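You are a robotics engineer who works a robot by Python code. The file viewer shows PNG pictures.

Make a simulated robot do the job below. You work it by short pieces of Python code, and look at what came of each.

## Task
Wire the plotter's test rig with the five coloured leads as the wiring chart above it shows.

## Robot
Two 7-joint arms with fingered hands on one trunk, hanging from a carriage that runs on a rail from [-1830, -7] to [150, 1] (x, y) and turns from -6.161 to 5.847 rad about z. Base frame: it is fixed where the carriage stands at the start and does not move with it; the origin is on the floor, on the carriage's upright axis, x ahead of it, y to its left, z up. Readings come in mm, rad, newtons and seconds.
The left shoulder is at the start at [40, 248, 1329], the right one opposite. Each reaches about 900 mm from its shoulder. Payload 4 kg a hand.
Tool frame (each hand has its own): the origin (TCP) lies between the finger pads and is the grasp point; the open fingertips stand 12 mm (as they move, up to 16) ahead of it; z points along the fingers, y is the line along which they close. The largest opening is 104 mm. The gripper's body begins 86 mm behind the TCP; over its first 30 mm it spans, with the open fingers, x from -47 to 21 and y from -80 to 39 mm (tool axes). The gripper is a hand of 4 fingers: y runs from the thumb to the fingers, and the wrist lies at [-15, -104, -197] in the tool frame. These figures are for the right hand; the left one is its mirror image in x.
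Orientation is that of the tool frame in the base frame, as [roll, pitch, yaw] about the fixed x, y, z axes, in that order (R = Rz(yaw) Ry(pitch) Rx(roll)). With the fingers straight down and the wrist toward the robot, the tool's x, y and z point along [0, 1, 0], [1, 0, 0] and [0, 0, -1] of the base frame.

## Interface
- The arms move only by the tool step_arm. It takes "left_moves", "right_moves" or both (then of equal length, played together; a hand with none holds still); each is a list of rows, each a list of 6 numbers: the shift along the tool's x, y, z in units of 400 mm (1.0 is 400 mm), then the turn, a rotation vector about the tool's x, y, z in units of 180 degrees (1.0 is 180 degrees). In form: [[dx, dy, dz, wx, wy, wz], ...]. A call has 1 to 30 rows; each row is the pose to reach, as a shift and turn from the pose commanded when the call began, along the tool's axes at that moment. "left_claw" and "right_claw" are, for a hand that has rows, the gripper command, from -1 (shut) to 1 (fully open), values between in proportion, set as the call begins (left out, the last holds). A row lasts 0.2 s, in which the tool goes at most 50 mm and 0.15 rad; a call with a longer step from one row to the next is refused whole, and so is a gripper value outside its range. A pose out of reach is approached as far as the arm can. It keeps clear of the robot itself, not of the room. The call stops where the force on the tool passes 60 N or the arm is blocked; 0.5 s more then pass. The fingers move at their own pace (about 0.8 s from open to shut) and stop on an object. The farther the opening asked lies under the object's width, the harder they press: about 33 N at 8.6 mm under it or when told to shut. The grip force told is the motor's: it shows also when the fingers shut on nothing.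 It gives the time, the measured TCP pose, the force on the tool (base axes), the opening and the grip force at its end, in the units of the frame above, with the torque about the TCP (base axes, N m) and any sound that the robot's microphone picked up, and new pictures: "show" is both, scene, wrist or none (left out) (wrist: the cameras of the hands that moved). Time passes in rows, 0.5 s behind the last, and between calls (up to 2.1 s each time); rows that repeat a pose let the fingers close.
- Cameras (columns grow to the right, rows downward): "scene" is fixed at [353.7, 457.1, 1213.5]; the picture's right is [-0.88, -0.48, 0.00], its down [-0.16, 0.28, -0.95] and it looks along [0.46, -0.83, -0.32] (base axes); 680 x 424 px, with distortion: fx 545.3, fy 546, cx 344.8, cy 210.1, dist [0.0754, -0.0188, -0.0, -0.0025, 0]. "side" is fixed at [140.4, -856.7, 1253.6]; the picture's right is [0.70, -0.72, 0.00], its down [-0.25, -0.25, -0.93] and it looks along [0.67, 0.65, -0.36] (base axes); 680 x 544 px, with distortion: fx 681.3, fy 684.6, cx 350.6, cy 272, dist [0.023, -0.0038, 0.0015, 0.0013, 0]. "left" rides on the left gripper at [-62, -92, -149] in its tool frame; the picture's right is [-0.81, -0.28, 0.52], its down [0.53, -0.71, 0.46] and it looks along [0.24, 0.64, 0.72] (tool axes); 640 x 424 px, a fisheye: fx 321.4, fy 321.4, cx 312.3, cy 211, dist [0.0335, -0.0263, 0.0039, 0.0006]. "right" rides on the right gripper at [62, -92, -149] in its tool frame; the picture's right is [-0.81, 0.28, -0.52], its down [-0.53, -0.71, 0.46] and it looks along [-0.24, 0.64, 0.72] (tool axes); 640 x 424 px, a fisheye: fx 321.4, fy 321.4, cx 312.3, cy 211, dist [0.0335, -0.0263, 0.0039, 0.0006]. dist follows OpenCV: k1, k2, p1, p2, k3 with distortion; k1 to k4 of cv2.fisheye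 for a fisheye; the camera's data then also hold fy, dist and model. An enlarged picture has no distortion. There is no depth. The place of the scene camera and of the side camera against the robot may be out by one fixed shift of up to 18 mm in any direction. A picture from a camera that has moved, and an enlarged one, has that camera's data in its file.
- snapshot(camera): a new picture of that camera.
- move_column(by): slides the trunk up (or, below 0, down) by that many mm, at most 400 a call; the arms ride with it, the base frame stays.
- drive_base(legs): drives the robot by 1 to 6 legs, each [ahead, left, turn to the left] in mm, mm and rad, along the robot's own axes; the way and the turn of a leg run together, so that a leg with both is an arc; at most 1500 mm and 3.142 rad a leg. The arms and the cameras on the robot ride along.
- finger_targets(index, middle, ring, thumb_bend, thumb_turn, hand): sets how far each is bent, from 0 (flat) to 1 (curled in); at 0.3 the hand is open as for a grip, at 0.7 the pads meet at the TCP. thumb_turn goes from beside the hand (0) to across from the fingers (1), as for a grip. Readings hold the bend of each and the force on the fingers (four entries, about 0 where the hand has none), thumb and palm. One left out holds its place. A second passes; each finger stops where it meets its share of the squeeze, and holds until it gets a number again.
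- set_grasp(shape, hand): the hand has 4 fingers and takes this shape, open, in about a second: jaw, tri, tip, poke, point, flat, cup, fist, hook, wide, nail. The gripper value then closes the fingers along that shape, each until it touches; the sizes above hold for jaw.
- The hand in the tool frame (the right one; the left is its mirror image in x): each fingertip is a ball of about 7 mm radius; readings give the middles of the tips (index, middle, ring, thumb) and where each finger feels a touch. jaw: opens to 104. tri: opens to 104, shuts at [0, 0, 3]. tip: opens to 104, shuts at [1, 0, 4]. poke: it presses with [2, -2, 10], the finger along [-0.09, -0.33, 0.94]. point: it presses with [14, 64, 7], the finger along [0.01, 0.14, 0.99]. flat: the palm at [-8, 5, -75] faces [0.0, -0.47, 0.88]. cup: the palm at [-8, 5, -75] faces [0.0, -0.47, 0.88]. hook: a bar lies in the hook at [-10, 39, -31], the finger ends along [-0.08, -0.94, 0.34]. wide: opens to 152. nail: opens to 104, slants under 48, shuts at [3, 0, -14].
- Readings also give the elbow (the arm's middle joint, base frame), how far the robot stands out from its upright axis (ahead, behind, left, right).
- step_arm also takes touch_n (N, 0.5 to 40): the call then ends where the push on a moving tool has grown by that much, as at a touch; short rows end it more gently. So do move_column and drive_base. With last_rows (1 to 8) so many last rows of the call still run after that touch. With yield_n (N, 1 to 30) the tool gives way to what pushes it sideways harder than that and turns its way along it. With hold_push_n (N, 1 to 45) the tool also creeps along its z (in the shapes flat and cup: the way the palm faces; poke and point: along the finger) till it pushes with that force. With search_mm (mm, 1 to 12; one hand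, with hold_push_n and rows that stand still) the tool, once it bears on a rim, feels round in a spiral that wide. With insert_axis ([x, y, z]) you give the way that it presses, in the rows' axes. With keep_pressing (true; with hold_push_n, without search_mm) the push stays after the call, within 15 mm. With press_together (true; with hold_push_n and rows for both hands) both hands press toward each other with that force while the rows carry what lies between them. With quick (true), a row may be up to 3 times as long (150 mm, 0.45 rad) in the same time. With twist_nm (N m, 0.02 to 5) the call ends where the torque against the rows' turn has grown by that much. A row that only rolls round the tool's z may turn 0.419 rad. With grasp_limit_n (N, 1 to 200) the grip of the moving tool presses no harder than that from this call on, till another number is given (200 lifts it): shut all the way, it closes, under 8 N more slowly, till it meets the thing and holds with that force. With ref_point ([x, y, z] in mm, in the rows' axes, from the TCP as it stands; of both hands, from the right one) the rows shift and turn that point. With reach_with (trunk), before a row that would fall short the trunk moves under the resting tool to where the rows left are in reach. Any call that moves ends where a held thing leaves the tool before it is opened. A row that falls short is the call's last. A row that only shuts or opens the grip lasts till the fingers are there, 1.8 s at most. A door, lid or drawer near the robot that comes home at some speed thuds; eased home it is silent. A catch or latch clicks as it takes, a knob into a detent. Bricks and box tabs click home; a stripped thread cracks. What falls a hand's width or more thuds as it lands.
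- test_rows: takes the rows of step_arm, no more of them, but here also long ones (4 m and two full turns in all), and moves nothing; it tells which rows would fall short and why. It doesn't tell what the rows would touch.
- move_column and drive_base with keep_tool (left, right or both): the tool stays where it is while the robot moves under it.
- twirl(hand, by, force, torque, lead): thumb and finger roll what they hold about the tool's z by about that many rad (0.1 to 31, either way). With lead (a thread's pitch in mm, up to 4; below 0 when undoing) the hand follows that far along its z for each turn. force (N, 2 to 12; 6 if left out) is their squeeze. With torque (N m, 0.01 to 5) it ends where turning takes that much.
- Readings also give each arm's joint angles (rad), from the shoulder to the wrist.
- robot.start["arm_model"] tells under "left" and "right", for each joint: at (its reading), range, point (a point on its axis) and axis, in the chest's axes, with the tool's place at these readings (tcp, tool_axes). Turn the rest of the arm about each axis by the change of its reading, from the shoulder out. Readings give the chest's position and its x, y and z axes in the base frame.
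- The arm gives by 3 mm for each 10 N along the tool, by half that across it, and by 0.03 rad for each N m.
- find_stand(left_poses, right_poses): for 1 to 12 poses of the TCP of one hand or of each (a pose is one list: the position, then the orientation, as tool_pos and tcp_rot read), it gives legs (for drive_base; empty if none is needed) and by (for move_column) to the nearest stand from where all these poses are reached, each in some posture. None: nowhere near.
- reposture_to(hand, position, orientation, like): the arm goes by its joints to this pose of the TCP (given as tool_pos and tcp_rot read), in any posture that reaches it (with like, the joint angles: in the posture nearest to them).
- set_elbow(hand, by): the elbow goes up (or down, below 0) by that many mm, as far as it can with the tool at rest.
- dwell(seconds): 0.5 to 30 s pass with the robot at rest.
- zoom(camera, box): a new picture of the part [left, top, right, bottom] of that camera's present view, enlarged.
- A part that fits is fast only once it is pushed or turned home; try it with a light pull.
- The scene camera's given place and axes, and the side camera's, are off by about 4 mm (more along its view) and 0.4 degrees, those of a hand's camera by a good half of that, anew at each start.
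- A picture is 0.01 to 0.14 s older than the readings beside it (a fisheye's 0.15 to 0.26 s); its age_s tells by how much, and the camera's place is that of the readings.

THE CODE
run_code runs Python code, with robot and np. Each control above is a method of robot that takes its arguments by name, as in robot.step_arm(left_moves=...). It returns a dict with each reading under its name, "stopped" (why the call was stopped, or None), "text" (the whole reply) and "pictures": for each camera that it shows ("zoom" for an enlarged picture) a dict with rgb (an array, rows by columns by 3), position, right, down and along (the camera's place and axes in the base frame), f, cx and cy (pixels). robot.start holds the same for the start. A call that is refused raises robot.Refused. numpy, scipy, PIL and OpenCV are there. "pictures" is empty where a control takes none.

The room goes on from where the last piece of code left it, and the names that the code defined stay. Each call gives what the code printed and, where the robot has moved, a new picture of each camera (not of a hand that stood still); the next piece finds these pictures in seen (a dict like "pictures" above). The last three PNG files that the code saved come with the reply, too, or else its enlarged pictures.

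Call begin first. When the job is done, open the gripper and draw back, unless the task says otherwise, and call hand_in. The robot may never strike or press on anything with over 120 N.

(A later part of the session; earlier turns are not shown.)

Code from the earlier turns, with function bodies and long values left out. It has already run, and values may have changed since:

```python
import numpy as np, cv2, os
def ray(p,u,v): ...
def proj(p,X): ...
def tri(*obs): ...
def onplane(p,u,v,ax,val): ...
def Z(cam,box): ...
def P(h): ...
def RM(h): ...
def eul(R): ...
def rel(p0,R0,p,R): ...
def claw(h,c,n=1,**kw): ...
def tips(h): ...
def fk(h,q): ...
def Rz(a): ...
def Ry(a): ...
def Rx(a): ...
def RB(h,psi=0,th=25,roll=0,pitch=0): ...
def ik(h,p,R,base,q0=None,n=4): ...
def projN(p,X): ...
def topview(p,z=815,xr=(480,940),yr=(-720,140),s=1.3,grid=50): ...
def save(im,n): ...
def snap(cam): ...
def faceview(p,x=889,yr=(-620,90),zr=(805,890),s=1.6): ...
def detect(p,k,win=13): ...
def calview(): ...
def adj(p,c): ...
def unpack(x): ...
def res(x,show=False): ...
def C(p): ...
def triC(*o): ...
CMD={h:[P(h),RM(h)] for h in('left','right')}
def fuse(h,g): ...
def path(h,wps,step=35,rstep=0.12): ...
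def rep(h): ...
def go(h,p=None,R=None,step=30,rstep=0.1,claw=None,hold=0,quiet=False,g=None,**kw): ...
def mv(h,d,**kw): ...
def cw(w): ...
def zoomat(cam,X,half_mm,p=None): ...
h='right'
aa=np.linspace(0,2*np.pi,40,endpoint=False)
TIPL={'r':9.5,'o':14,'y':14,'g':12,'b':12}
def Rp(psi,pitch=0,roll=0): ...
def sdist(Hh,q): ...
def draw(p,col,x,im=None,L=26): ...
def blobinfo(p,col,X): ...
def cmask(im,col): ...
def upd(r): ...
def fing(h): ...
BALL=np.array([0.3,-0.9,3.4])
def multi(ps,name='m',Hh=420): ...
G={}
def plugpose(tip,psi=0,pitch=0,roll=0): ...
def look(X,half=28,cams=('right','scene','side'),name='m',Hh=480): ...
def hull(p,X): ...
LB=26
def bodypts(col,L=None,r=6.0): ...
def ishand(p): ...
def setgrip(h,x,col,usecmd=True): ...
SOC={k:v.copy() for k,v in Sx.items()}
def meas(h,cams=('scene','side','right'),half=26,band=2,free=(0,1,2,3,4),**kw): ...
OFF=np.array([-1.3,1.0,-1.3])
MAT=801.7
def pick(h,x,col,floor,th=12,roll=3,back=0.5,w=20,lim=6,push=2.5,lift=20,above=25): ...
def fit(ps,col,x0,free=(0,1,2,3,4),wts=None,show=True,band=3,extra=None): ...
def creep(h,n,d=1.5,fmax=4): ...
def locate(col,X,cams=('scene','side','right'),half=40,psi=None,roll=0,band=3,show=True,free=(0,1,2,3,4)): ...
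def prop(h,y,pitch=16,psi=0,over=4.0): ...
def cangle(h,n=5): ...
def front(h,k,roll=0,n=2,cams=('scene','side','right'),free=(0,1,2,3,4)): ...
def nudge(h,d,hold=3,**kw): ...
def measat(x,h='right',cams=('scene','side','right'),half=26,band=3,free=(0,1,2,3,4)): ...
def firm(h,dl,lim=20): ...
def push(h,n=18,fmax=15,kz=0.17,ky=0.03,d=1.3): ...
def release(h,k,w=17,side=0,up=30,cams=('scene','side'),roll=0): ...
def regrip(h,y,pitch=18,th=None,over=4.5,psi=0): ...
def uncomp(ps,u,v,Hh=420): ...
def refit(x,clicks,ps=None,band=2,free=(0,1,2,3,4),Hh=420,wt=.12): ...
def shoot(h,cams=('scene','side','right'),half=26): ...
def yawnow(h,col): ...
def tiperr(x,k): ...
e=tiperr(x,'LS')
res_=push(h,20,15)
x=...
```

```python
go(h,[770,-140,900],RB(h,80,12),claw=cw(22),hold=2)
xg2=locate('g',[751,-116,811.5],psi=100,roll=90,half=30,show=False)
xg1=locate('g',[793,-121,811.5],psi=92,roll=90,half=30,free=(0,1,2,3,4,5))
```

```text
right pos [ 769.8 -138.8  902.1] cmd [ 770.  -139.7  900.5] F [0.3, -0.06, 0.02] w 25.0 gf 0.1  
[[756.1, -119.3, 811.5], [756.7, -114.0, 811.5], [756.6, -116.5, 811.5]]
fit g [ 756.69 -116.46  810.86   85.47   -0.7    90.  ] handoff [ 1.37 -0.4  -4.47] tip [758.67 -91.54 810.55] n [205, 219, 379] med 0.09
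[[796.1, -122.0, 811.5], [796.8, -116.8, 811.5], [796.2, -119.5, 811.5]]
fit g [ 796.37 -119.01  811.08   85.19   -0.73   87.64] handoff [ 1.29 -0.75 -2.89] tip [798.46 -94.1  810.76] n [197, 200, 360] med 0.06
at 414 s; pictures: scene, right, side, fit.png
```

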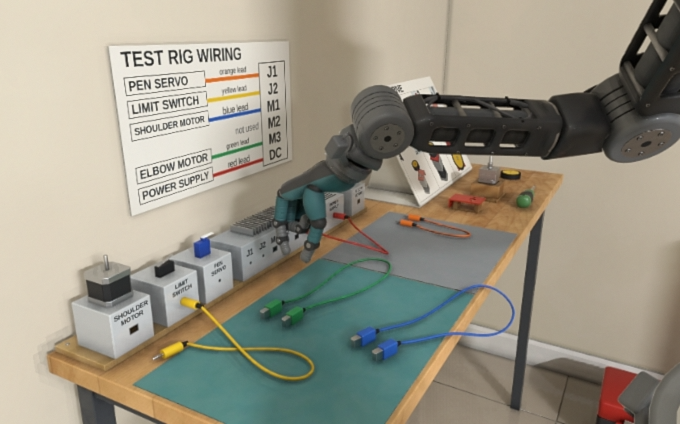

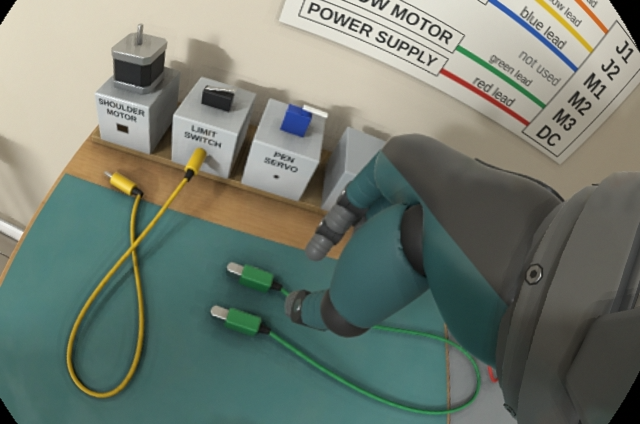

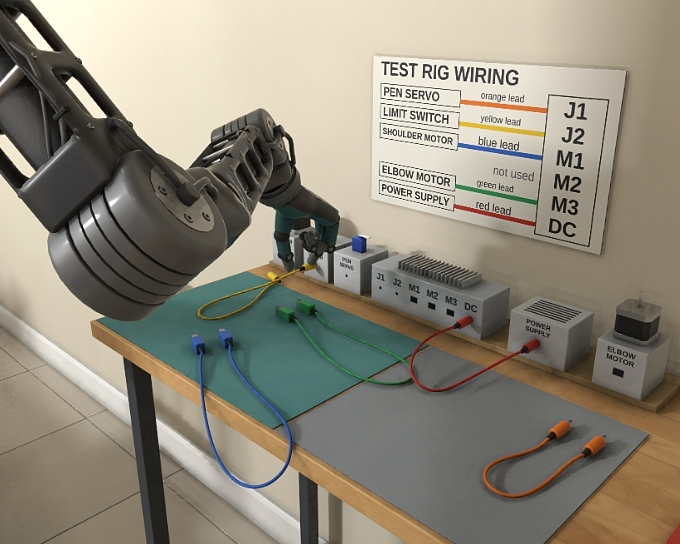

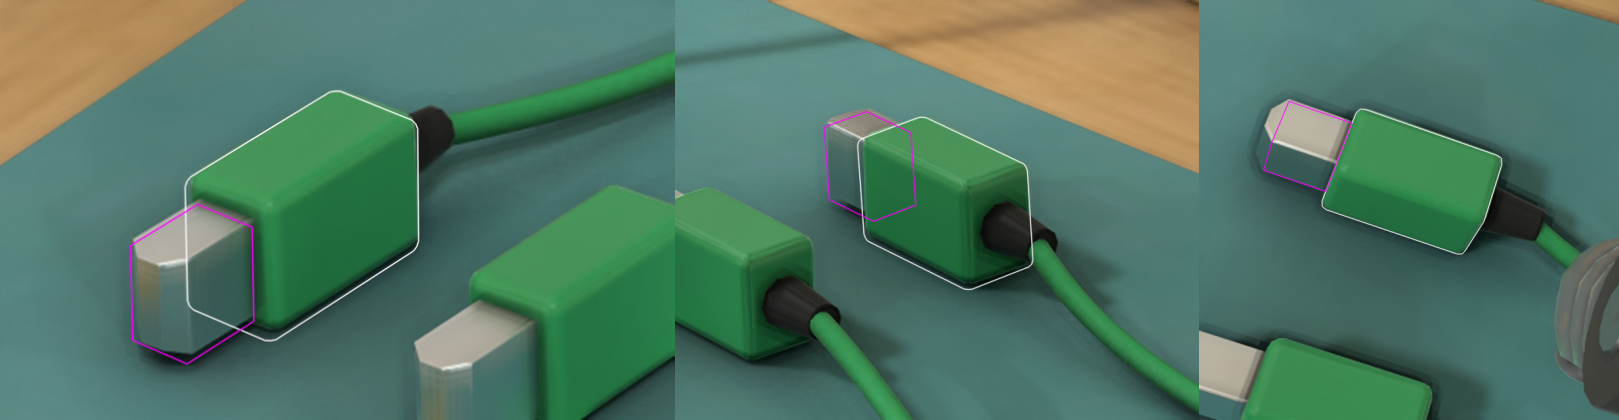

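```python
SQ=[17,13]
def bodypts(col,L=None,r=6.0):
    L=LB
    if col in'roy':
        return np.array([[x,rr*np.cos(t),rr*np.sin(t)] for x,rr in((-L/2,r-.6),(-L/2+.6,r),(L/2-.6,r),(L/2,r-.6)) for t in aa])
    o=[]
    for sx in(-1,1):
        for sy in(-1,1):
            for sz in(-1,1):
                for d in([1,0,0],[0,1,0],[0,0,1],[.707,.707,0],[.707,0,.707],[0,.707,.707],[.577,.577,.577]):
                    o.append(np.array([sx,sy,sz])*(np.array([L/2,SQ[0]/2,SQ[1]/2])-1.2+1.2*np.array(d)))
    return np.array(o)
for SQ in([16,12],[16,13],[17,12],[16.5,12.5]):
    print(SQ);x=fit(G['ps'],'g',[796.4,-119,811.2,85,0,90],band=2,show=False)
SQ=[16,12];x=fit(G['ps'],'g',[796.4,-119,811.2,85,0,90],band=2,free=(0,1,2,3,4,5))
```

```text
[16, 12]
fit g [ 796.25 -119.38  811.91   85.37   -0.48   90.  ] handoff [-4.62  0.25  9.45] tip [798.27 -94.46 811.7 ] n [269, 315, 289] med 0.09
[16, 13]
fit g [ 796.26 -118.95  811.67   85.19   -0.72   90.  ] handoff [ 1.19 -0.77 -3.02] tip [798.36 -94.04 811.36] n [255, 288, 360] med 0.06
[17, 12]
fit g [ 796.27 -119.41  811.51   85.37   -0.64   90.  ] handoff [-1.59  0.64  3.27] tip [798.28 -94.49 811.23] n [263, 286, 360] med 0.1
[16.5, 12.5]
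fit g [ 796.46 -119.25  811.46   85.04   -0.61   90.  ] handoff [-0.01 -0.18 -0.62] tip [798.62 -94.35 811.19] n [255, 298, 360] med 0.1
fit g [ 796.26 -119.34  811.93   85.2    -0.68   94.25] handoff [-0.1  -0.05 -0.39] tip [798.35 -94.43 811.63] n [267, 311, 360] med 0.17
at 414 s; pictures: fit.png
```

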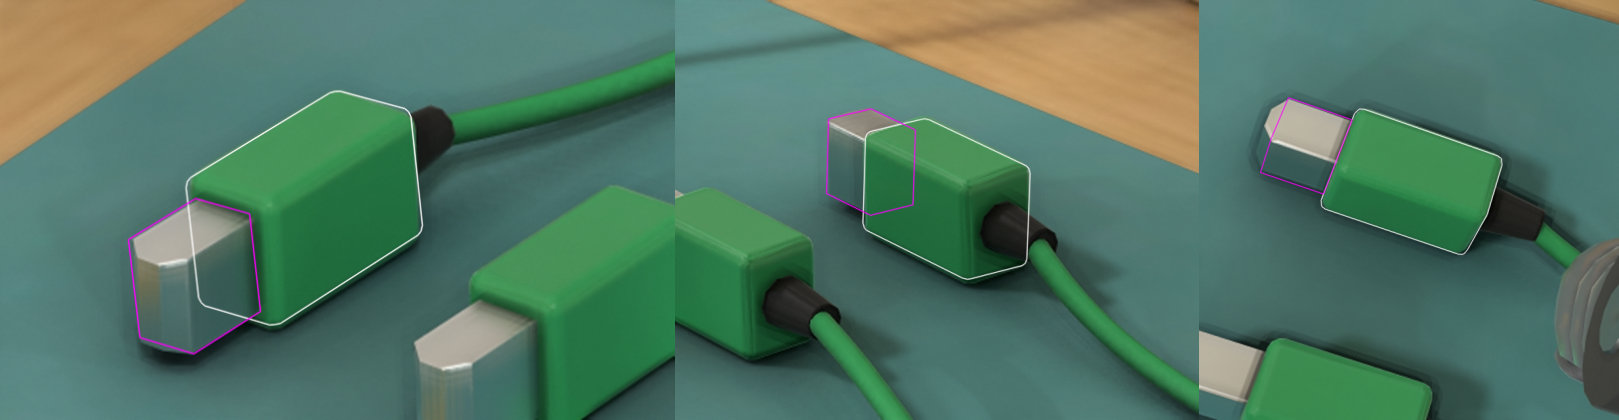

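```python
SQ=[16.5,12.5];TIPL['g']=TIPL['b']=12.5
def picksq(h,x,col,floor,zb=11.5,th=12,roll=0,back=1,w=21,lim=10,lift=20,above=25,touch=False):
    ax=Rp(x[3])[:,0];R=RB(h,x[3],th,roll)
    c=np.array([x[0]+OFF[0]*.5,x[1]+OFF[1]*.5,floor+zb])-back*ax
    go(h,c-R@BALL+[0,0,above],R,claw=cw(w),grasp_limit_n=200,quiet=True)
    r=go(h,c-R@BALL+[0,0,3],R,step=5,hold=1,touch_n=3,quiet=True)
    if r['stopped']:rep(h);fing(h);return False
    r=mv(h,[0,0,-7 if touch else -3],step=0.7,touch_n=1.5)
    if touch or r['stopped']:fing(h);mv(h,[0,0,.4],quiet=True)
    r=go(h,claw=-1,hold=6,grasp_limit_n=lim,quiet=True);cangle(h,2)
    G['col']=col;G['R']=CMD[h][1].T@Rp(*x[3:6]);G['c']=CMD[h][1].T@(x[:3]-CMD[h][0]);G['tip']=G['c']+G['R'][:,0]*(LB/2+TIPL[col])
    if lift: r=mv(h,[0,0,lift],step=4,hold=1);fing(h)
    return not r['stopped']
xg1=np.array([796.4,-119.2,811.5,85.1,0,90])
ok=picksq(h,xg1,'g',MAT,zb=12)
if ok:
    go(h,[760,-130,1000],step=14);go(h,[690,-280,1020],RB(h,45,12),step=14,rstep=.06,hold=2);fing(h)
```

```text
right pos [ 796.7 -121.9  817.5] cmd [ 796.5 -120.8  817. ] F [0.3, 0.7, 0.6] w 21.6 gf 0.1  
 touch [[1.2, 5.2, 4.3], [0.6, -8.0, 3.0]] tips [[1.0, 10.5, 4.5], [-0.3, -12.8, 3.5]] ang [-2. -6.] w 9.9 N 8.7
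right pos [ 796.1 -121.5  837.5] cmd [ 796.5 -120.8  837. ] F [0.3, -0.1, -0.2] w 9.9 gf 10.3  
 tips [[1.0, 10.5, 4.5], [-0.3, -12.8, 3.5]] touch [[0.9, 5.1, 3.8], None, None, [0.0, -8.2, 3.1]] [8.8, 0.0, 0.0, 0.1, 8.9, 0.0] [0.68, 1.0, 1.0, 0.66, 1.0]
right pos [ 759.8 -131.2  999.7] cmd [ 760.  -130.3  999.9] F [-0.2, -0.7, -0.3] w 10.6 gf 9.9  
right pos [ 690.9 -280.9 1021.1] cmd [ 690.2 -280.2 1020.3] F [0.01, -0.21, 0.29] w 10.6 gf 9.9  
 tips [[1.1, 11.0, 4.2], [-0.5, -12.2, 2.5]] touch [[1.1, 6.3, 4.1], None, None, [-0.2, -6.7, 2.2]] [9.0, 0.0, 0.1, 0.0, 9.0, 0.0] [0.67, 1.0, 1.0, 0.65, 1.0]
at 429 s; pictures: scene, right, side
```

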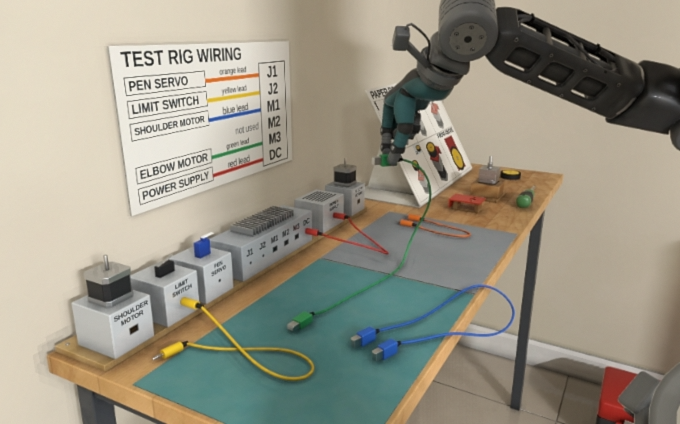

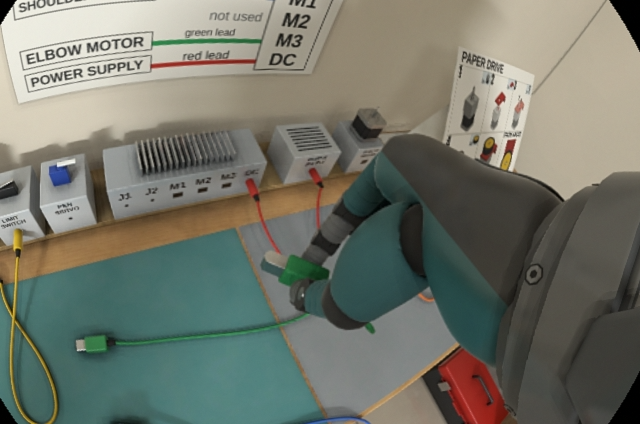

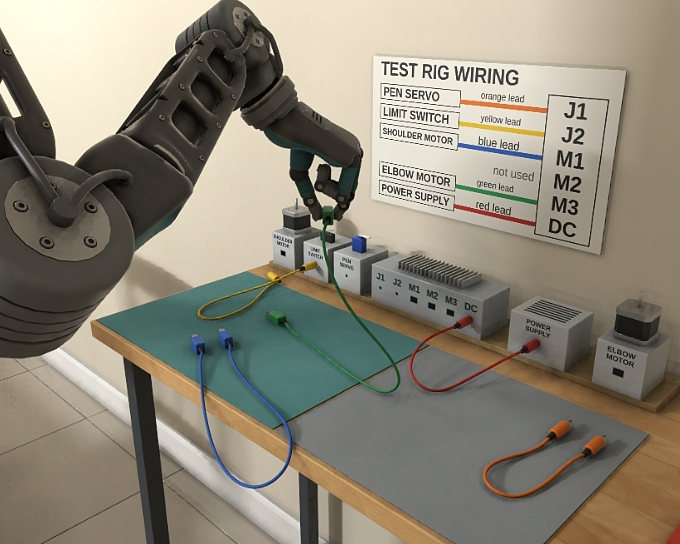

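```python
xg2=locate('g',[748,-112,809.5],psi=88,roll=0,half=30,free=(0,1,2,3,4,5))
a=zoomat('scene',CMD[h][0]+[-15,-15,-10],50);b=zoomat('side',CMD[h][0]+[-15,-15,-10],50);multi([a,b])
```

```text
[[741.1, -117.2, 809.5], [754.6, -104.7, 809.5], [741.7, -111.0, 809.5]]
fit g [ 740.82 -113.46  810.14   80.89   -2.83    1.47] handoff [ 0.65  1.53 -0.48] tip [744.85 -88.32 808.88] n [265, 291, 352] med 0.09
at 430 s; pictures: fit.png, m.png
```

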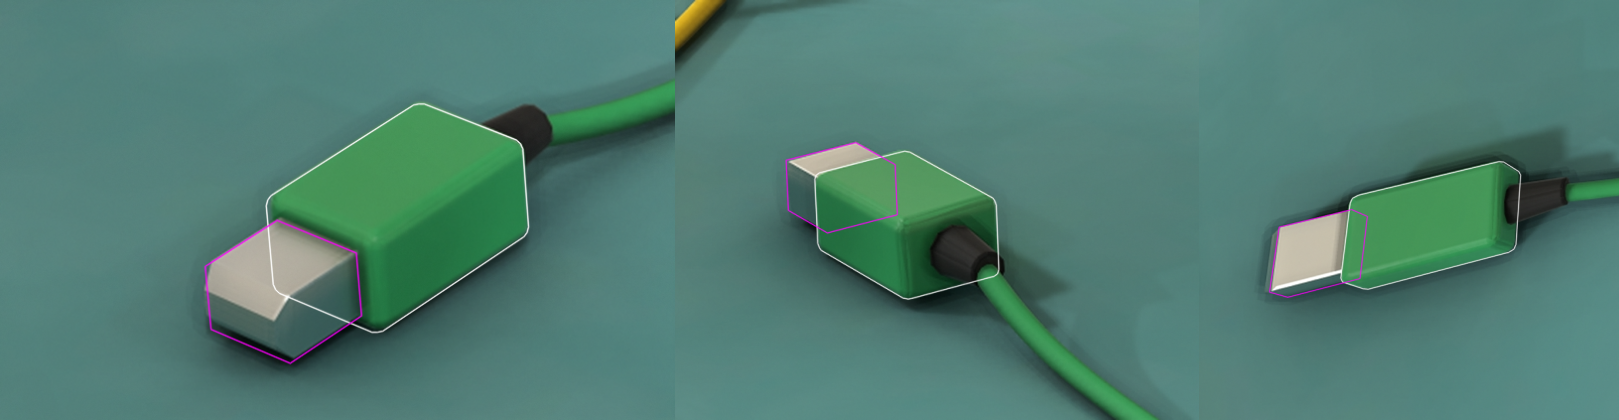

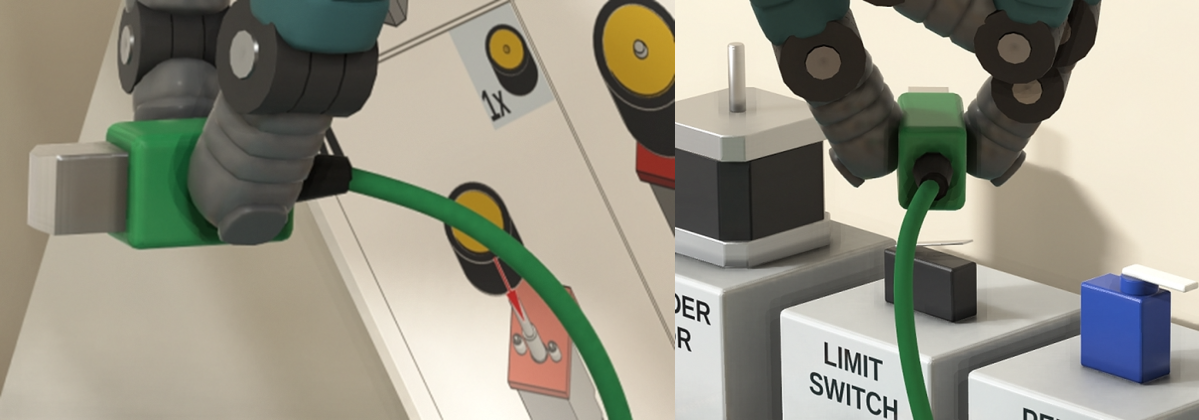

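```python
go(h,[670,-420,920],RB(h,45,12),step=12,hold=2)
xg2=locate('g',xg2[:3],psi=xg2[3],roll=0,half=30,free=(0,1,2,3,4,5),cams=('scene','side'),show=False)
go(h,[665,-470,850],RB(h,45,12),step=10,hold=2)
xg2=locate('g',xg2[:3],psi=xg2[3],roll=0,half=30,free=(0,1,2,3,4,5),cams=('scene','side'))
```

```text
right pos [ 669.8 -420.9  918.9] cmd [ 670.  -420.2  919.7] F [0.39, -0.33, -0.56] w 9.6 gf 10.4  
[[739.6, -115.0, 810.1], [739.7, -112.8, 810.1]]
fit g [ 740.84 -113.17  809.5    80.11   -0.61    0.62] handoff [-1.3  1.  -1.3] tip [745.21 -88.05 809.23] n [259, 291] med 0.08
right pos [ 664.2 -470.9  849.1] cmd [ 664.8 -470.2  849.8] F [0.19, 0.05, -0.3] w 9.1 gf 10.1  
[[740.3, -116.0, 809.5], [740.6, -111.5, 809.5]]
fit g [ 740.84 -113.19  809.47   80.1    -0.68    0.44] handoff [-1.3  1.  -1.3] tip [745.22 -88.07 809.16] n [256, 293] med 0.08
at 435 s; pictures: scene, right, side, fit.png
```

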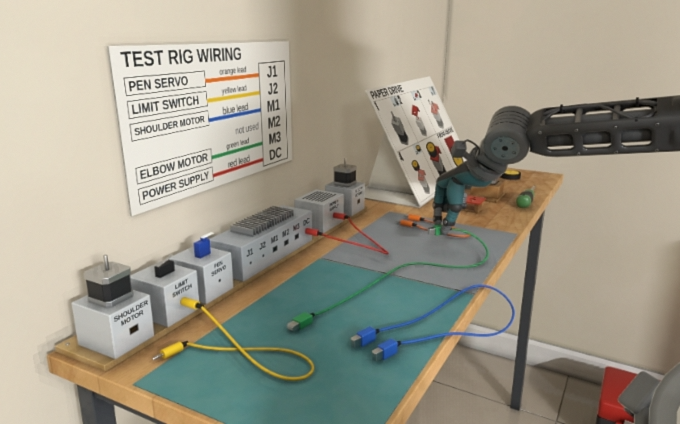

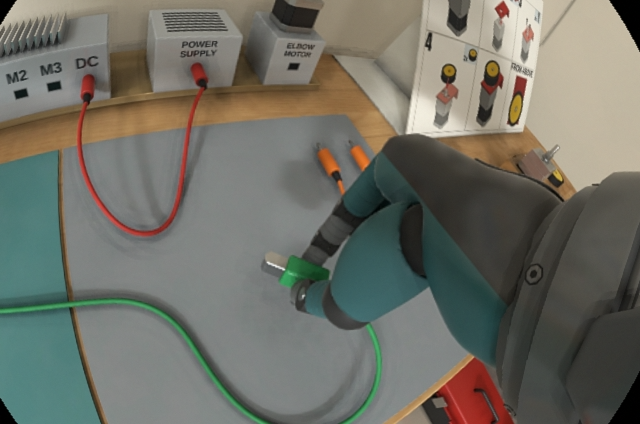

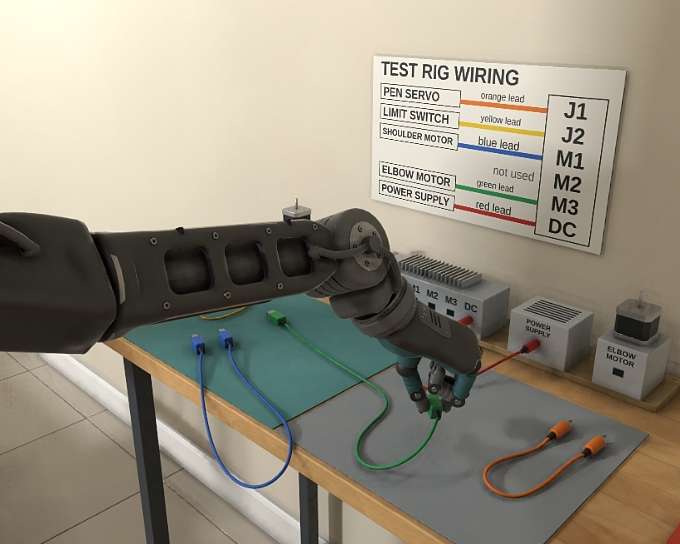

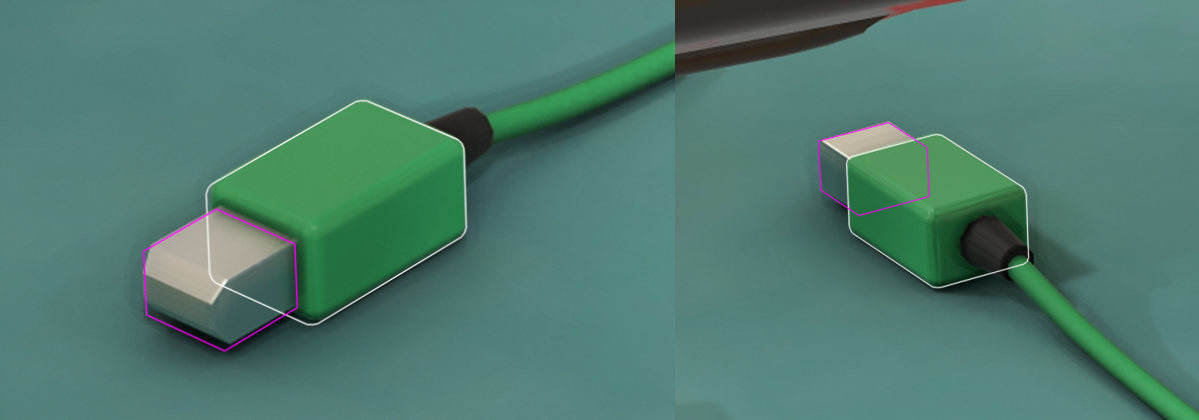

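```python
def topple(h,c,psi,floor,phi=42,th=12):
    R=RB(h,psi,th,phi);c=np.array([c[0],c[1],floor+11.5*np.sin(np.radians(phi))+9.3]);rt=-Rp(psi)[:,1]
    go(h,c-R@BALL+[0,0,16],R,step=8,rstep=.07,quiet=True)
    r=go(h,c-R@BALL+[0,0,5],R,step=3,touch_n=2,quiet=True)
    if not r['stopped']: r=mv(h,[0,0,-9],step=.7,touch_n=1.5,quiet=True)
    rep(h);fing(h)
    mv(h,[0,0,1.8],quiet=True)
    claw(h,cw(16.5),5);rep(h)
    mv(h,rt*13+[0,0,1.5],step=1.5,touch_n=3,hold=1)
    claw(h,cw(24),3,grasp_limit_n=200) if False else None
    mv(h,rt*3+[0,0,25],step=4,hold=1,quiet=True)
    return c+rt*4
c=topple(h,[668,-468],45,MAT)
go(h,[655,-455,880],RB(h,55,12),claw=cw(26),hold=2)
xg1=locate('g',[c[0],c[1],809.3],psi=45,roll=0,half=32,free=(0,1,2,3,4,5))
```

```text
right pos [ 669.3 -469.8  818.2] cmd [ 669.3 -470.7  818.2] F [-1.0, 0.0, 0.9] w 9.2 gf 9.5 STOP: stopped in row 13 (right hand): the force on the tool changed by as much as was asked; the commanded pose now lies on the row's line, as far along as the tool got 
 tips [[1.1, 10.0, 3.8], [0.7, -13.1, 2.3]] touch [[1.0, 6.1, 4.4], None, None, [1.1, -7.4, 3.3]] [9.6, 0.1, 0.0, 0.1, 9.1, 0.1] [0.67, 1.0, 1.0, 0.65, 1.0]
right pos [ 669.7 -469.5  819.2] cmd [ 669.3 -470.7  820. ] F [-0.36, 0.28, 0.41] w 17.3 gf 0.1  
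right pos [ 680.5 -480.   822.2] cmd [ 678.5 -479.9  821.5] F [0.2, -0.9, 0.9] w 15.0 gf 0.0  
right pos [ 655.8 -455.2  880.5] cmd [ 655.2 -455.   880.1] F [0.56, -0.23, 0.25] w 30.0 gf 0.0  
[[674.3, -481.6, 809.3], [675.5, -479.7, 809.3], [675.6, -483.5, 809.3]]
fit g [ 673.54 -480.47  809.92   12.72   -0.45   -0.13] handoff [ 0.29 -2.5  -0.1 ] tip [ 698.41 -474.85  809.72] n [250, 296, 270] med 0.06
at 451 s; pictures: scene, right, side, fit.png
```

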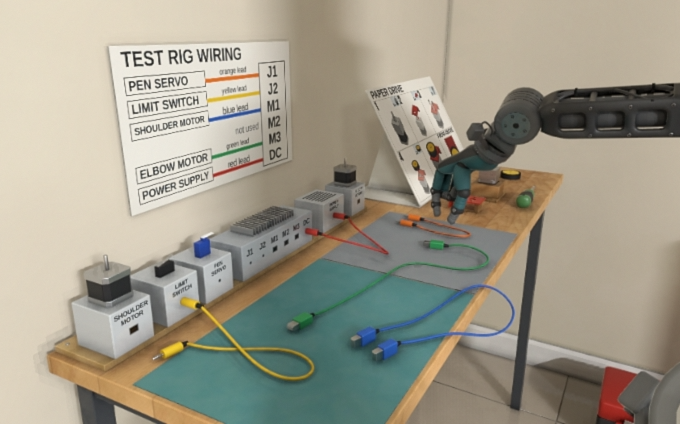

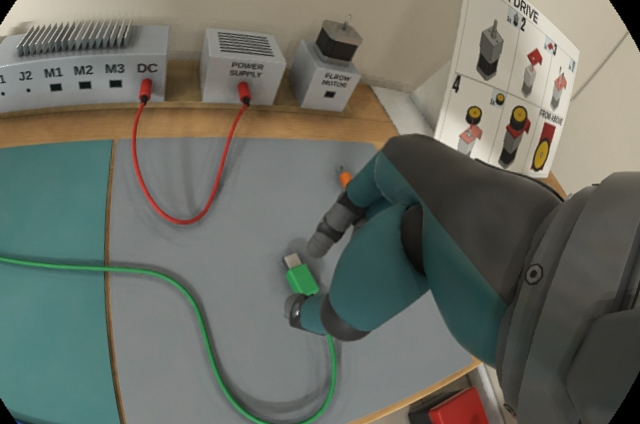

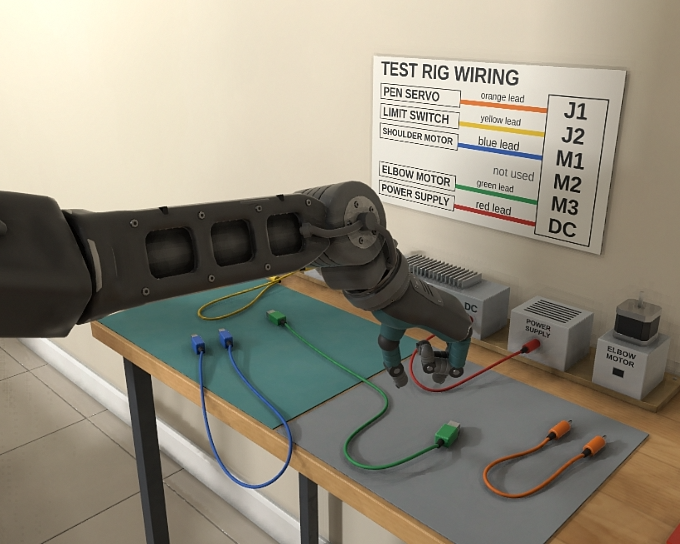

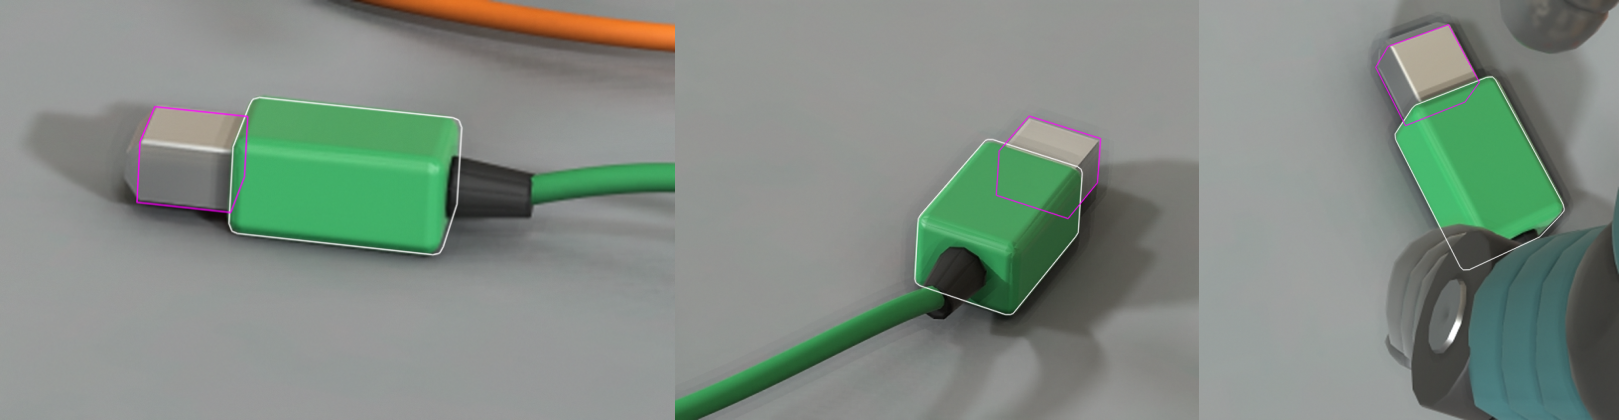

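```python
go(h,[720,-250,900],RB(h,70,15),quiet=True)
ok=picksq(h,xg2,'g',MAT,zb=9,th=15,roll=1.5,back=1.5,w=25,lim=11,touch=True)
if ok:
    go(h,[770,-200,900],RB(h,50,15),step=14,rstep=.06,quiet=True)
    go(h,[835,-318,860],RB(h,0,15),step=12,rstep=.06,hold=2);cangle(h,2)
    x=meas(h,band=4,free=(0,1,2,3,4,5));setgrip(h,x,'g')
```

```text
right pos [ 740.8 -115.7  814.6] cmd [ 740.7 -115.5  814.6] F [0.2, -0.2, -0.2] w 25.3 gf 0.0 STOP: stopped in row 6 (right hand): the force on the tool changed by as much as was asked; the commanded pose now lies on the row's line, as far along as the tool got 
 tips [[-0.5, 19.7, 4.3], [0.3, -21.3, 3.0]] touch [[-5.3, 20.6, 11.4], None, None, None] [0.6, 0.0, 0.0, 0.0, 0.1, 0.0] [0.6, 0.93, 0.95, 0.6, 1.0]
 touch [[1.6, 7.6, 4.2], [0.3, -8.7, 2.0]] tips [[1.8, 12.0, 3.8], [0.2, -14.4, 1.8]] ang [5. 3.] w 14.7 N 10.0
right pos [ 740.7 -115.7  836. ] cmd [ 740.7 -115.5  835. ] F [0.5, -0.1, -0.8] w 14.7 gf 11.0  
 tips [[1.8, 12.0, 3.8], [0.2, -14.4, 1.8]] touch [[1.8, 8.4, 3.6], None, None, [-0.1, -10.1, 2.2]] [10.0, 0.1, 0.0, 0.0, 10.1, 0.1] [0.66, 1.0, 1.0, 0.64, 1.0]
right pos [ 834.5 -317.1  859. ] cmd [ 834.9 -317.8  859.8] F [0.11, -0.07, -0.18] w 14.7 gf 11.4  
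 touch [[0.4, 8.3, 3.8], [0.2, -8.8, 1.6]] tips [[1.8, 12.0, 3.8], [0.2, -14.4, 1.8]] ang [-1. -3.] w 14.7 N 9.9
fit g [ 837.13 -317.83  855.63    0.48   -3.52    0.31] handoff [-0.66  1.39 -2.74] tip [ 862.58 -317.61  854.06] n [166, 101, 351] med 0.1
in hand: centre [1.11 0.06 4.57] tip [25.3  -0.13 12.66] axis [ 0.95 -0.01  0.32]
at 470 s; pictures: scene, right, side, fit.png
```

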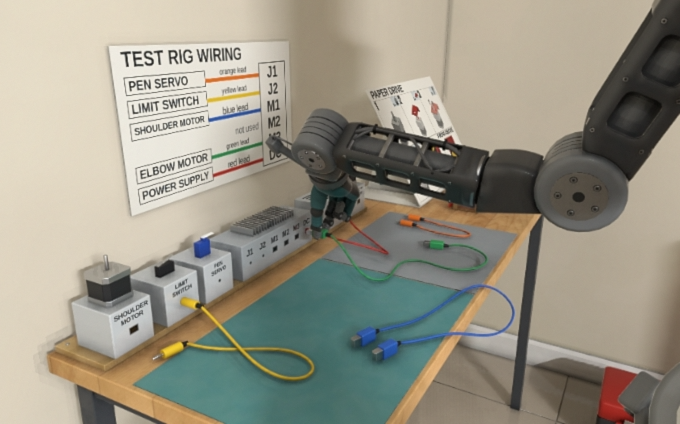

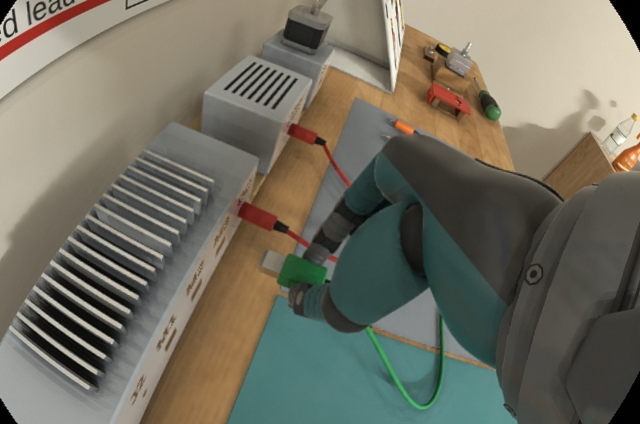

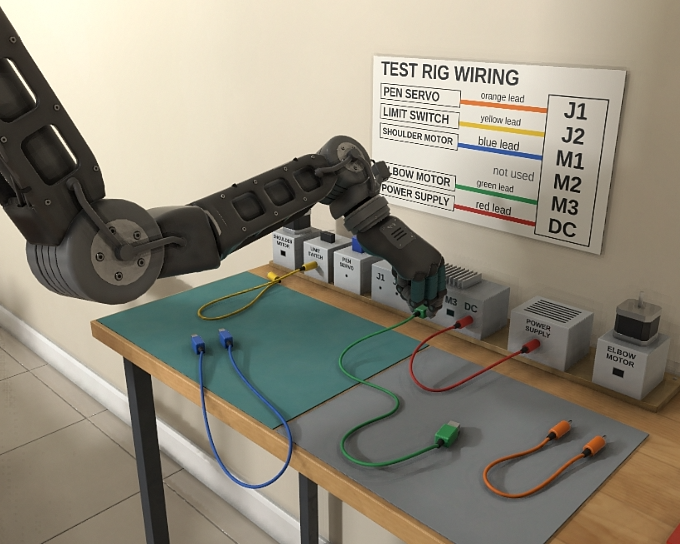

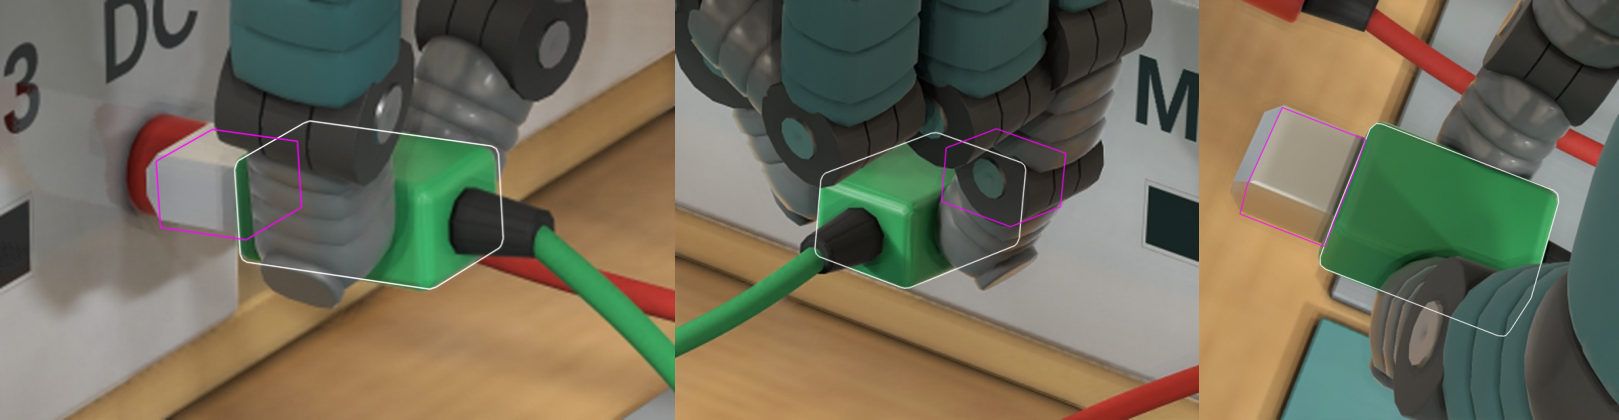

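```python
TIPL['g']=TIPL['b']=13.2;setgrip(h,x,'g')
def front(h,k,roll=0,n=3,cams=('scene','side','right'),free=(0,1,2,3,4)):
    go(h,*plugpose(SOC[k]+[-14,0,0],0,0,roll),step=8,rstep=.06,g=0,quiet=True)
    go(h,*plugpose(SOC[k]+[-4,0,0],0,0,roll),step=3,hold=2,touch_n=2)
    x=meas(h,band=2.5,cams=cams,free=free);setgrip(h,x,G['col'])
    for i in range(n):
        e=tiperr(x,k)
        if i>0 and np.hypot(e[1],e[2])<.6 and abs(x[3])<2 and abs(x[4])<2:break
        go(h,*plugpose(SOC[k]+[-2,0,0],x[3]*.2,x[4]*.2,x[5] if G['col'] in 'roy' else roll),step=1,rstep=.03,hold=2,touch_n=2)
        x=meas(h,band=2.5,cams=cams,free=free);setgrip(h,x,G['col'])
    print('err',tiperr(x,k));return x
F6=(0,1,2,3,4,5)
x=front(h,'M3',free=F6)
```

```text
in hand: centre [1.11 0.06 4.57] tip [25.96 -0.14 12.88] axis [ 0.95 -0.01  0.32]
right pos [ 860.2 -322.8  841.8] cmd [ 859.1 -323.3  841. ] F [0.02, 0.2, -0.12] w 14.7 gf 11.1  
fit g [ 862.06 -323.31  836.98    3.1    -0.38   -0.18] handoff [-0.84 -0.52 -2.22] tip [ 888.23 -321.9   836.81] n [128, 91, 357] med 0.07
in hand: centre [ 1.52 -0.07  4.72] tip [26.27 -1.68 13.18] axis [ 0.94 -0.06  0.32]
right pos [ 861.9 -324.4  841.1] cmd [ 860.7 -323.6  841. ] F [-0.09, -0.1, -0.48] w 14.3 gf 10.8  
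fit g [ 864.25 -323.65  836.74   -0.16    0.03   -0.16] handoff [ 0.14 -0.54 -3.93] tip [ 890.45 -323.73  836.75] n [154, 94, 330] med 0.08
in hand: centre [ 2.01 -0.16  5.2 ] tip [26.79 -1.41 13.61] axis [ 0.95 -0.05  0.32]
err [-1.38 -0.3  -0.25]
at 473 s; pictures: scene, right, side, fit.png
```

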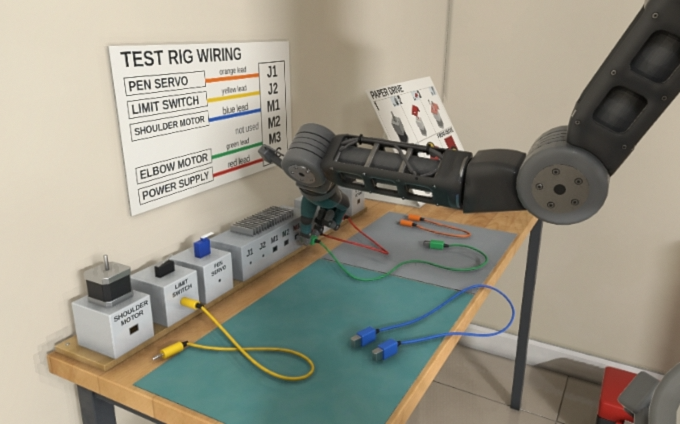

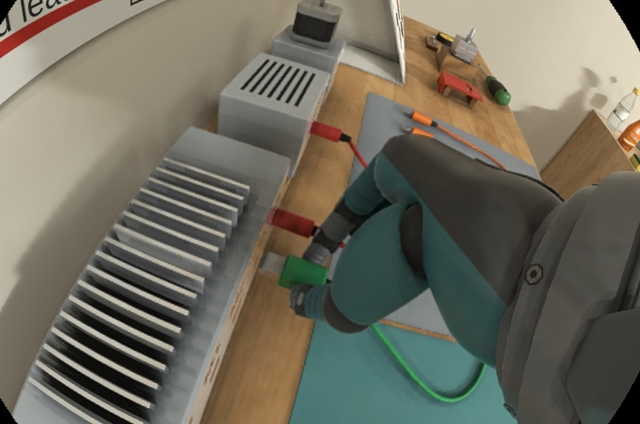

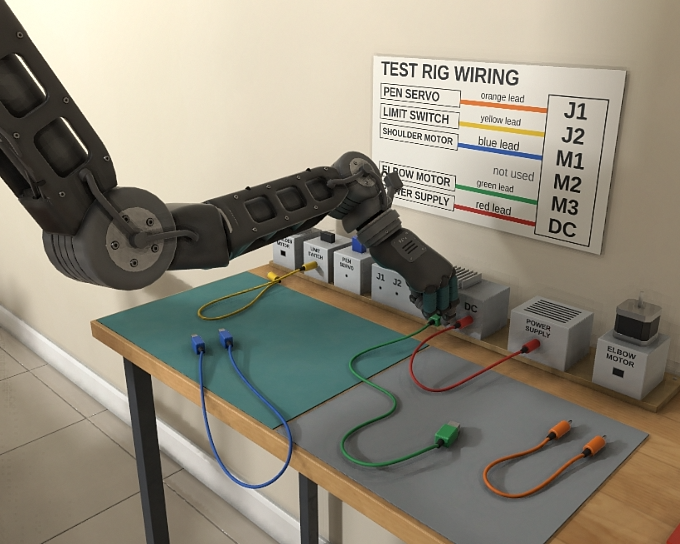

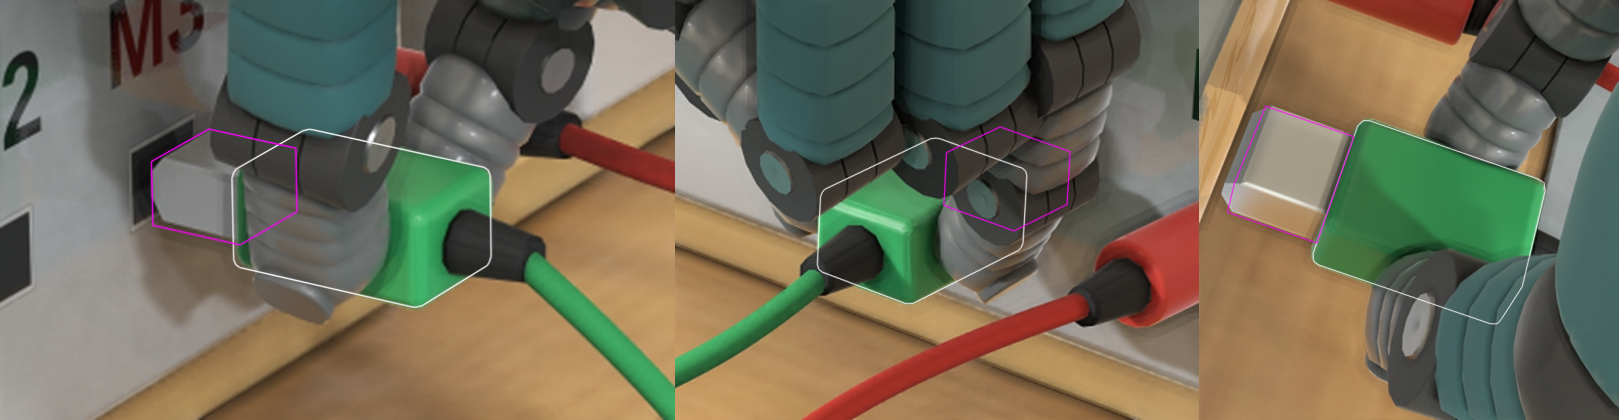

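```python
e=tiperr(x,'M3');nudge(h,[0,-e[1],-e[2]],hold=1);G['zc']=0
print(push(h,7,3,d=1.1));x=meas(h,band=4,free=F6);print(tiperr(x,'M3'))
```

```text
[ 860.7 -323.3  841.3] [ 861.8 -324.5  841.2] [-0.1  0.6  0.3] 14.4 9.5  
  [ 861.8 -323.3  841.3] [ 861.6 -322.7  841.3] [-0.1  -0.19 -0.22] 14.5 9.9  
  [ 862.9 -323.3  841.3] [ 862.8 -322.8  841.3] [0.23 0.24 0.  ] 14.5 9.9  
  [ 864.  -323.3  841.3] [ 863.6 -321.9  841.6] [ 0.07  0.31 -0.42] 14.5 9.8  
  [ 865.1 -323.3  841.3] [ 864.1 -321.5  841.4] [-0.59 -0.44 -0.51] 14.5 10.0  
  [ 866.2 -323.3  841.4] [ 864.7 -323.   841.5] [-1.42  0.4  -0.16] 14.5 9.9  
  [ 867.3 -323.3  841.5] [ 865.1 -323.   841.9] [-2.12  0.43  0.22] 14.5 10.0  
  [ 868.4 -323.3  841.6] [ 867.8 -323.2  840.8] [-3.06  0.45  0.13] 14.4 10.1  
force
fit g [ 870.   -323.26  837.01   -0.5    -0.98    0.62] handoff [-0.88 -1.47 -3.39] tip [ 896.2  -323.49  836.56] n [132, 85, 324] med 0.08
[ 4.37 -0.06 -0.44]
at 480 s; pictures: scene, right, side, fit.png
```

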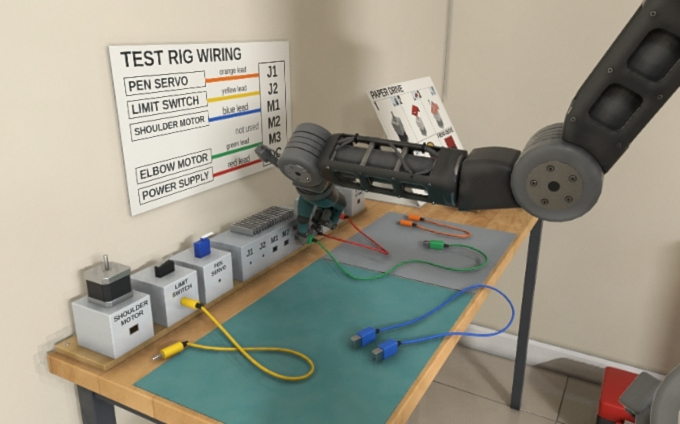

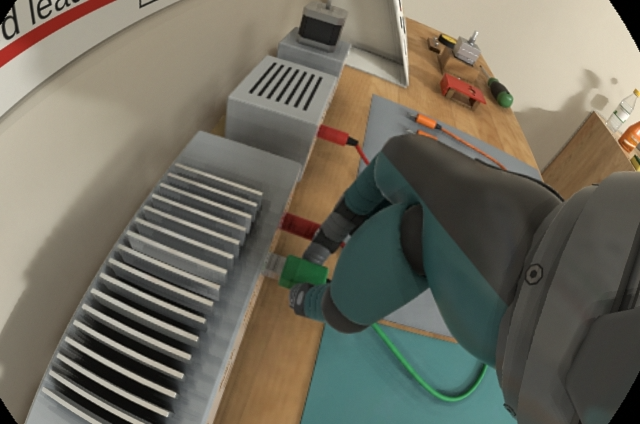

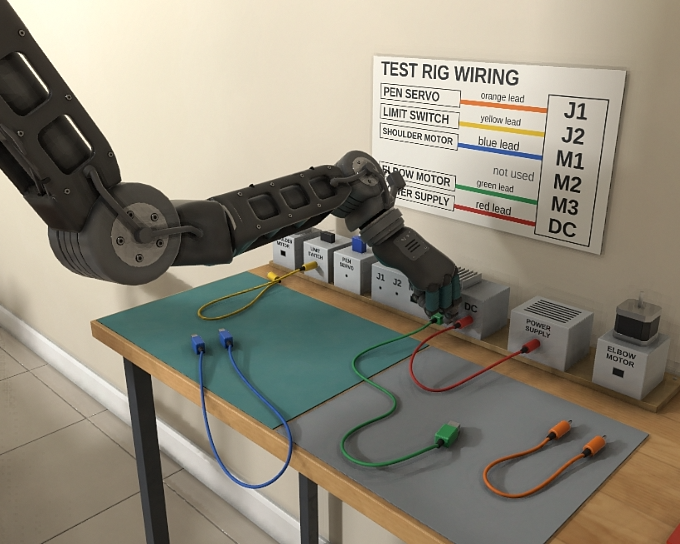

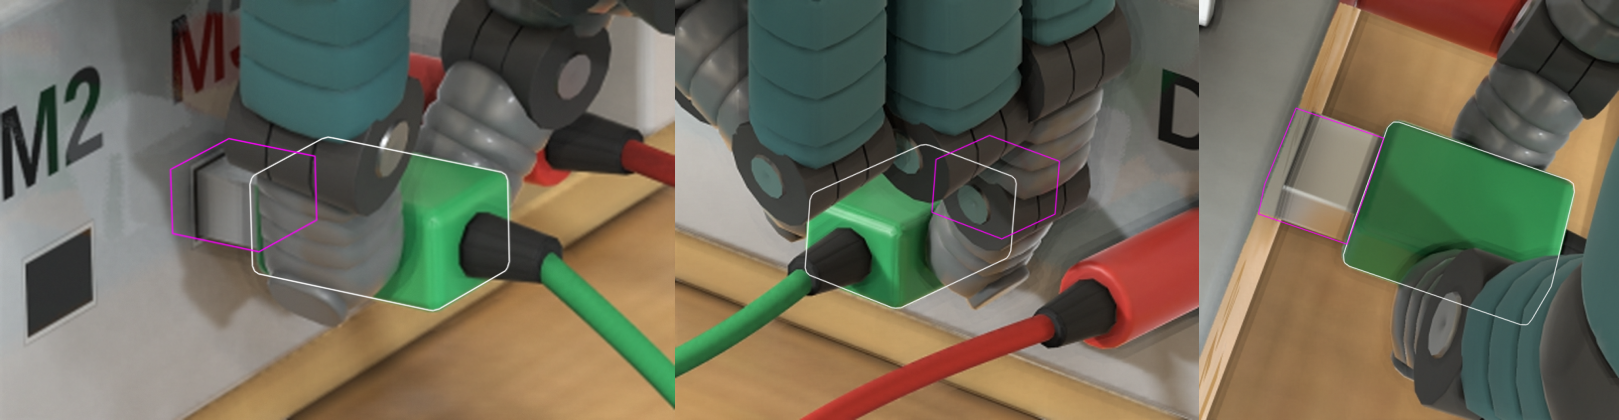

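```python
go(h,claw=-1,hold=3,grasp_limit_n=20,quiet=True)
res_=push(h,20,15,kz=0.14);print(res_);fing(h)
if res_=='snap': release(h,'M3',w=20.5)
else: x=shoot(h)
```

```text
[ 869.7 -323.3  841.6] [ 868.1 -323.3  840.6] [-4.1  -0.3   0.74] 12.8 19.1  
  [ 871.  -323.2  841.8] [ 869.4 -322.2  841.1] [-3.01 -0.33 -0.22] 13.0 18.8  
  [ 872.3 -323.2  841.8] [ 869.9 -322.5  841.3] [-4.32  0.18  0.01] 13.1 18.7  
  [ 873.6 -323.2  841.9] [ 871.9 -323.2  840.8] [-5.57  0.17  0.29] 13.1 18.8  
  [ 874.9 -323.2  842. ] [ 872.3 -323.5  840.5] [-6.6   0.46  0.13] 13.1 18.7  
  [ 876.2 -323.1  842.2] [ 871.7 -322.8  841. ] [-8.16 -0.19  0.45] 13.1 19.1  
  [ 877.5 -323.1  842.4] [ 873.6 -323.2  841. ] [-9.53 -0.78  0.72] 12.8 18.9  
  [ 878.8 -323.1  842.6] [ 874.1 -323.5  841.1] [-10.54  -0.62   1.21] 12.8 18.5  
  [ 880.1 -323.   842.7] [ 874.7 -323.2  839.3] [-11.87  -0.36   1.81] 12.8 18.6  
  [ 881.4 -323.   842.9] [ 877.2 -322.4  842.1] [-8.78  0.7   0.69] 12.8 18.3  heard: snap
snap
 tips [[1.8, 12.0, 3.8], [0.4, -13.9, 2.0]] touch [[0.4, 7.6, 3.1], None, None, [-0.9, -8.4, 1.4]] [18.3, 0.1, 0.0, 0.0, 18.1, 0.0] [0.66, 1.0, 1.0, 0.64, 1.0]
  [ 878.4 -322.8  842.6] [ 875.4 -323.3  841.2] [-5.23 -0.53  0.07] 12.8 18.2  
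  [ 875.4 -322.9  842.1] [ 876.  -323.1  841.4] [-0.49 -0.73 -2.57] 12.7 17.9  
  [ 874.4 -323.2  841.4] [ 875.6 -323.3  841.2] [ 1.33  0.68 -1.04] 12.7 17.4  
  [ 875.3 -323.2  841.4] [ 875.8 -323.3  841.1] [1.1 0.7 0.2] 12.7 17.5  
 tips [[0.2, 17.6, 4.4], [-0.5, -18.5, 2.8]] touch None [0.0, 0.0, 0.0, 0.0, 0.1, 0.1] [0.61, 0.93, 0.95, 0.62, 1.0]
right pos [ 823.5 -322.7  902.2] cmd [ 824.4 -323.2  901.4] F [-0.6, 0.0, -0.4] w 21.0 gf 0.1  
fit g [ 878.55 -323.07  837.24    1.25   -1.33    0.  ] handoff [-1.3  1.  -1.3] tip [ 904.74 -322.5   836.64] n [269, 336] med 0.14
gap to face 0.27539042092450927
at 500 s; pictures: scene, right, side, fit.png
```

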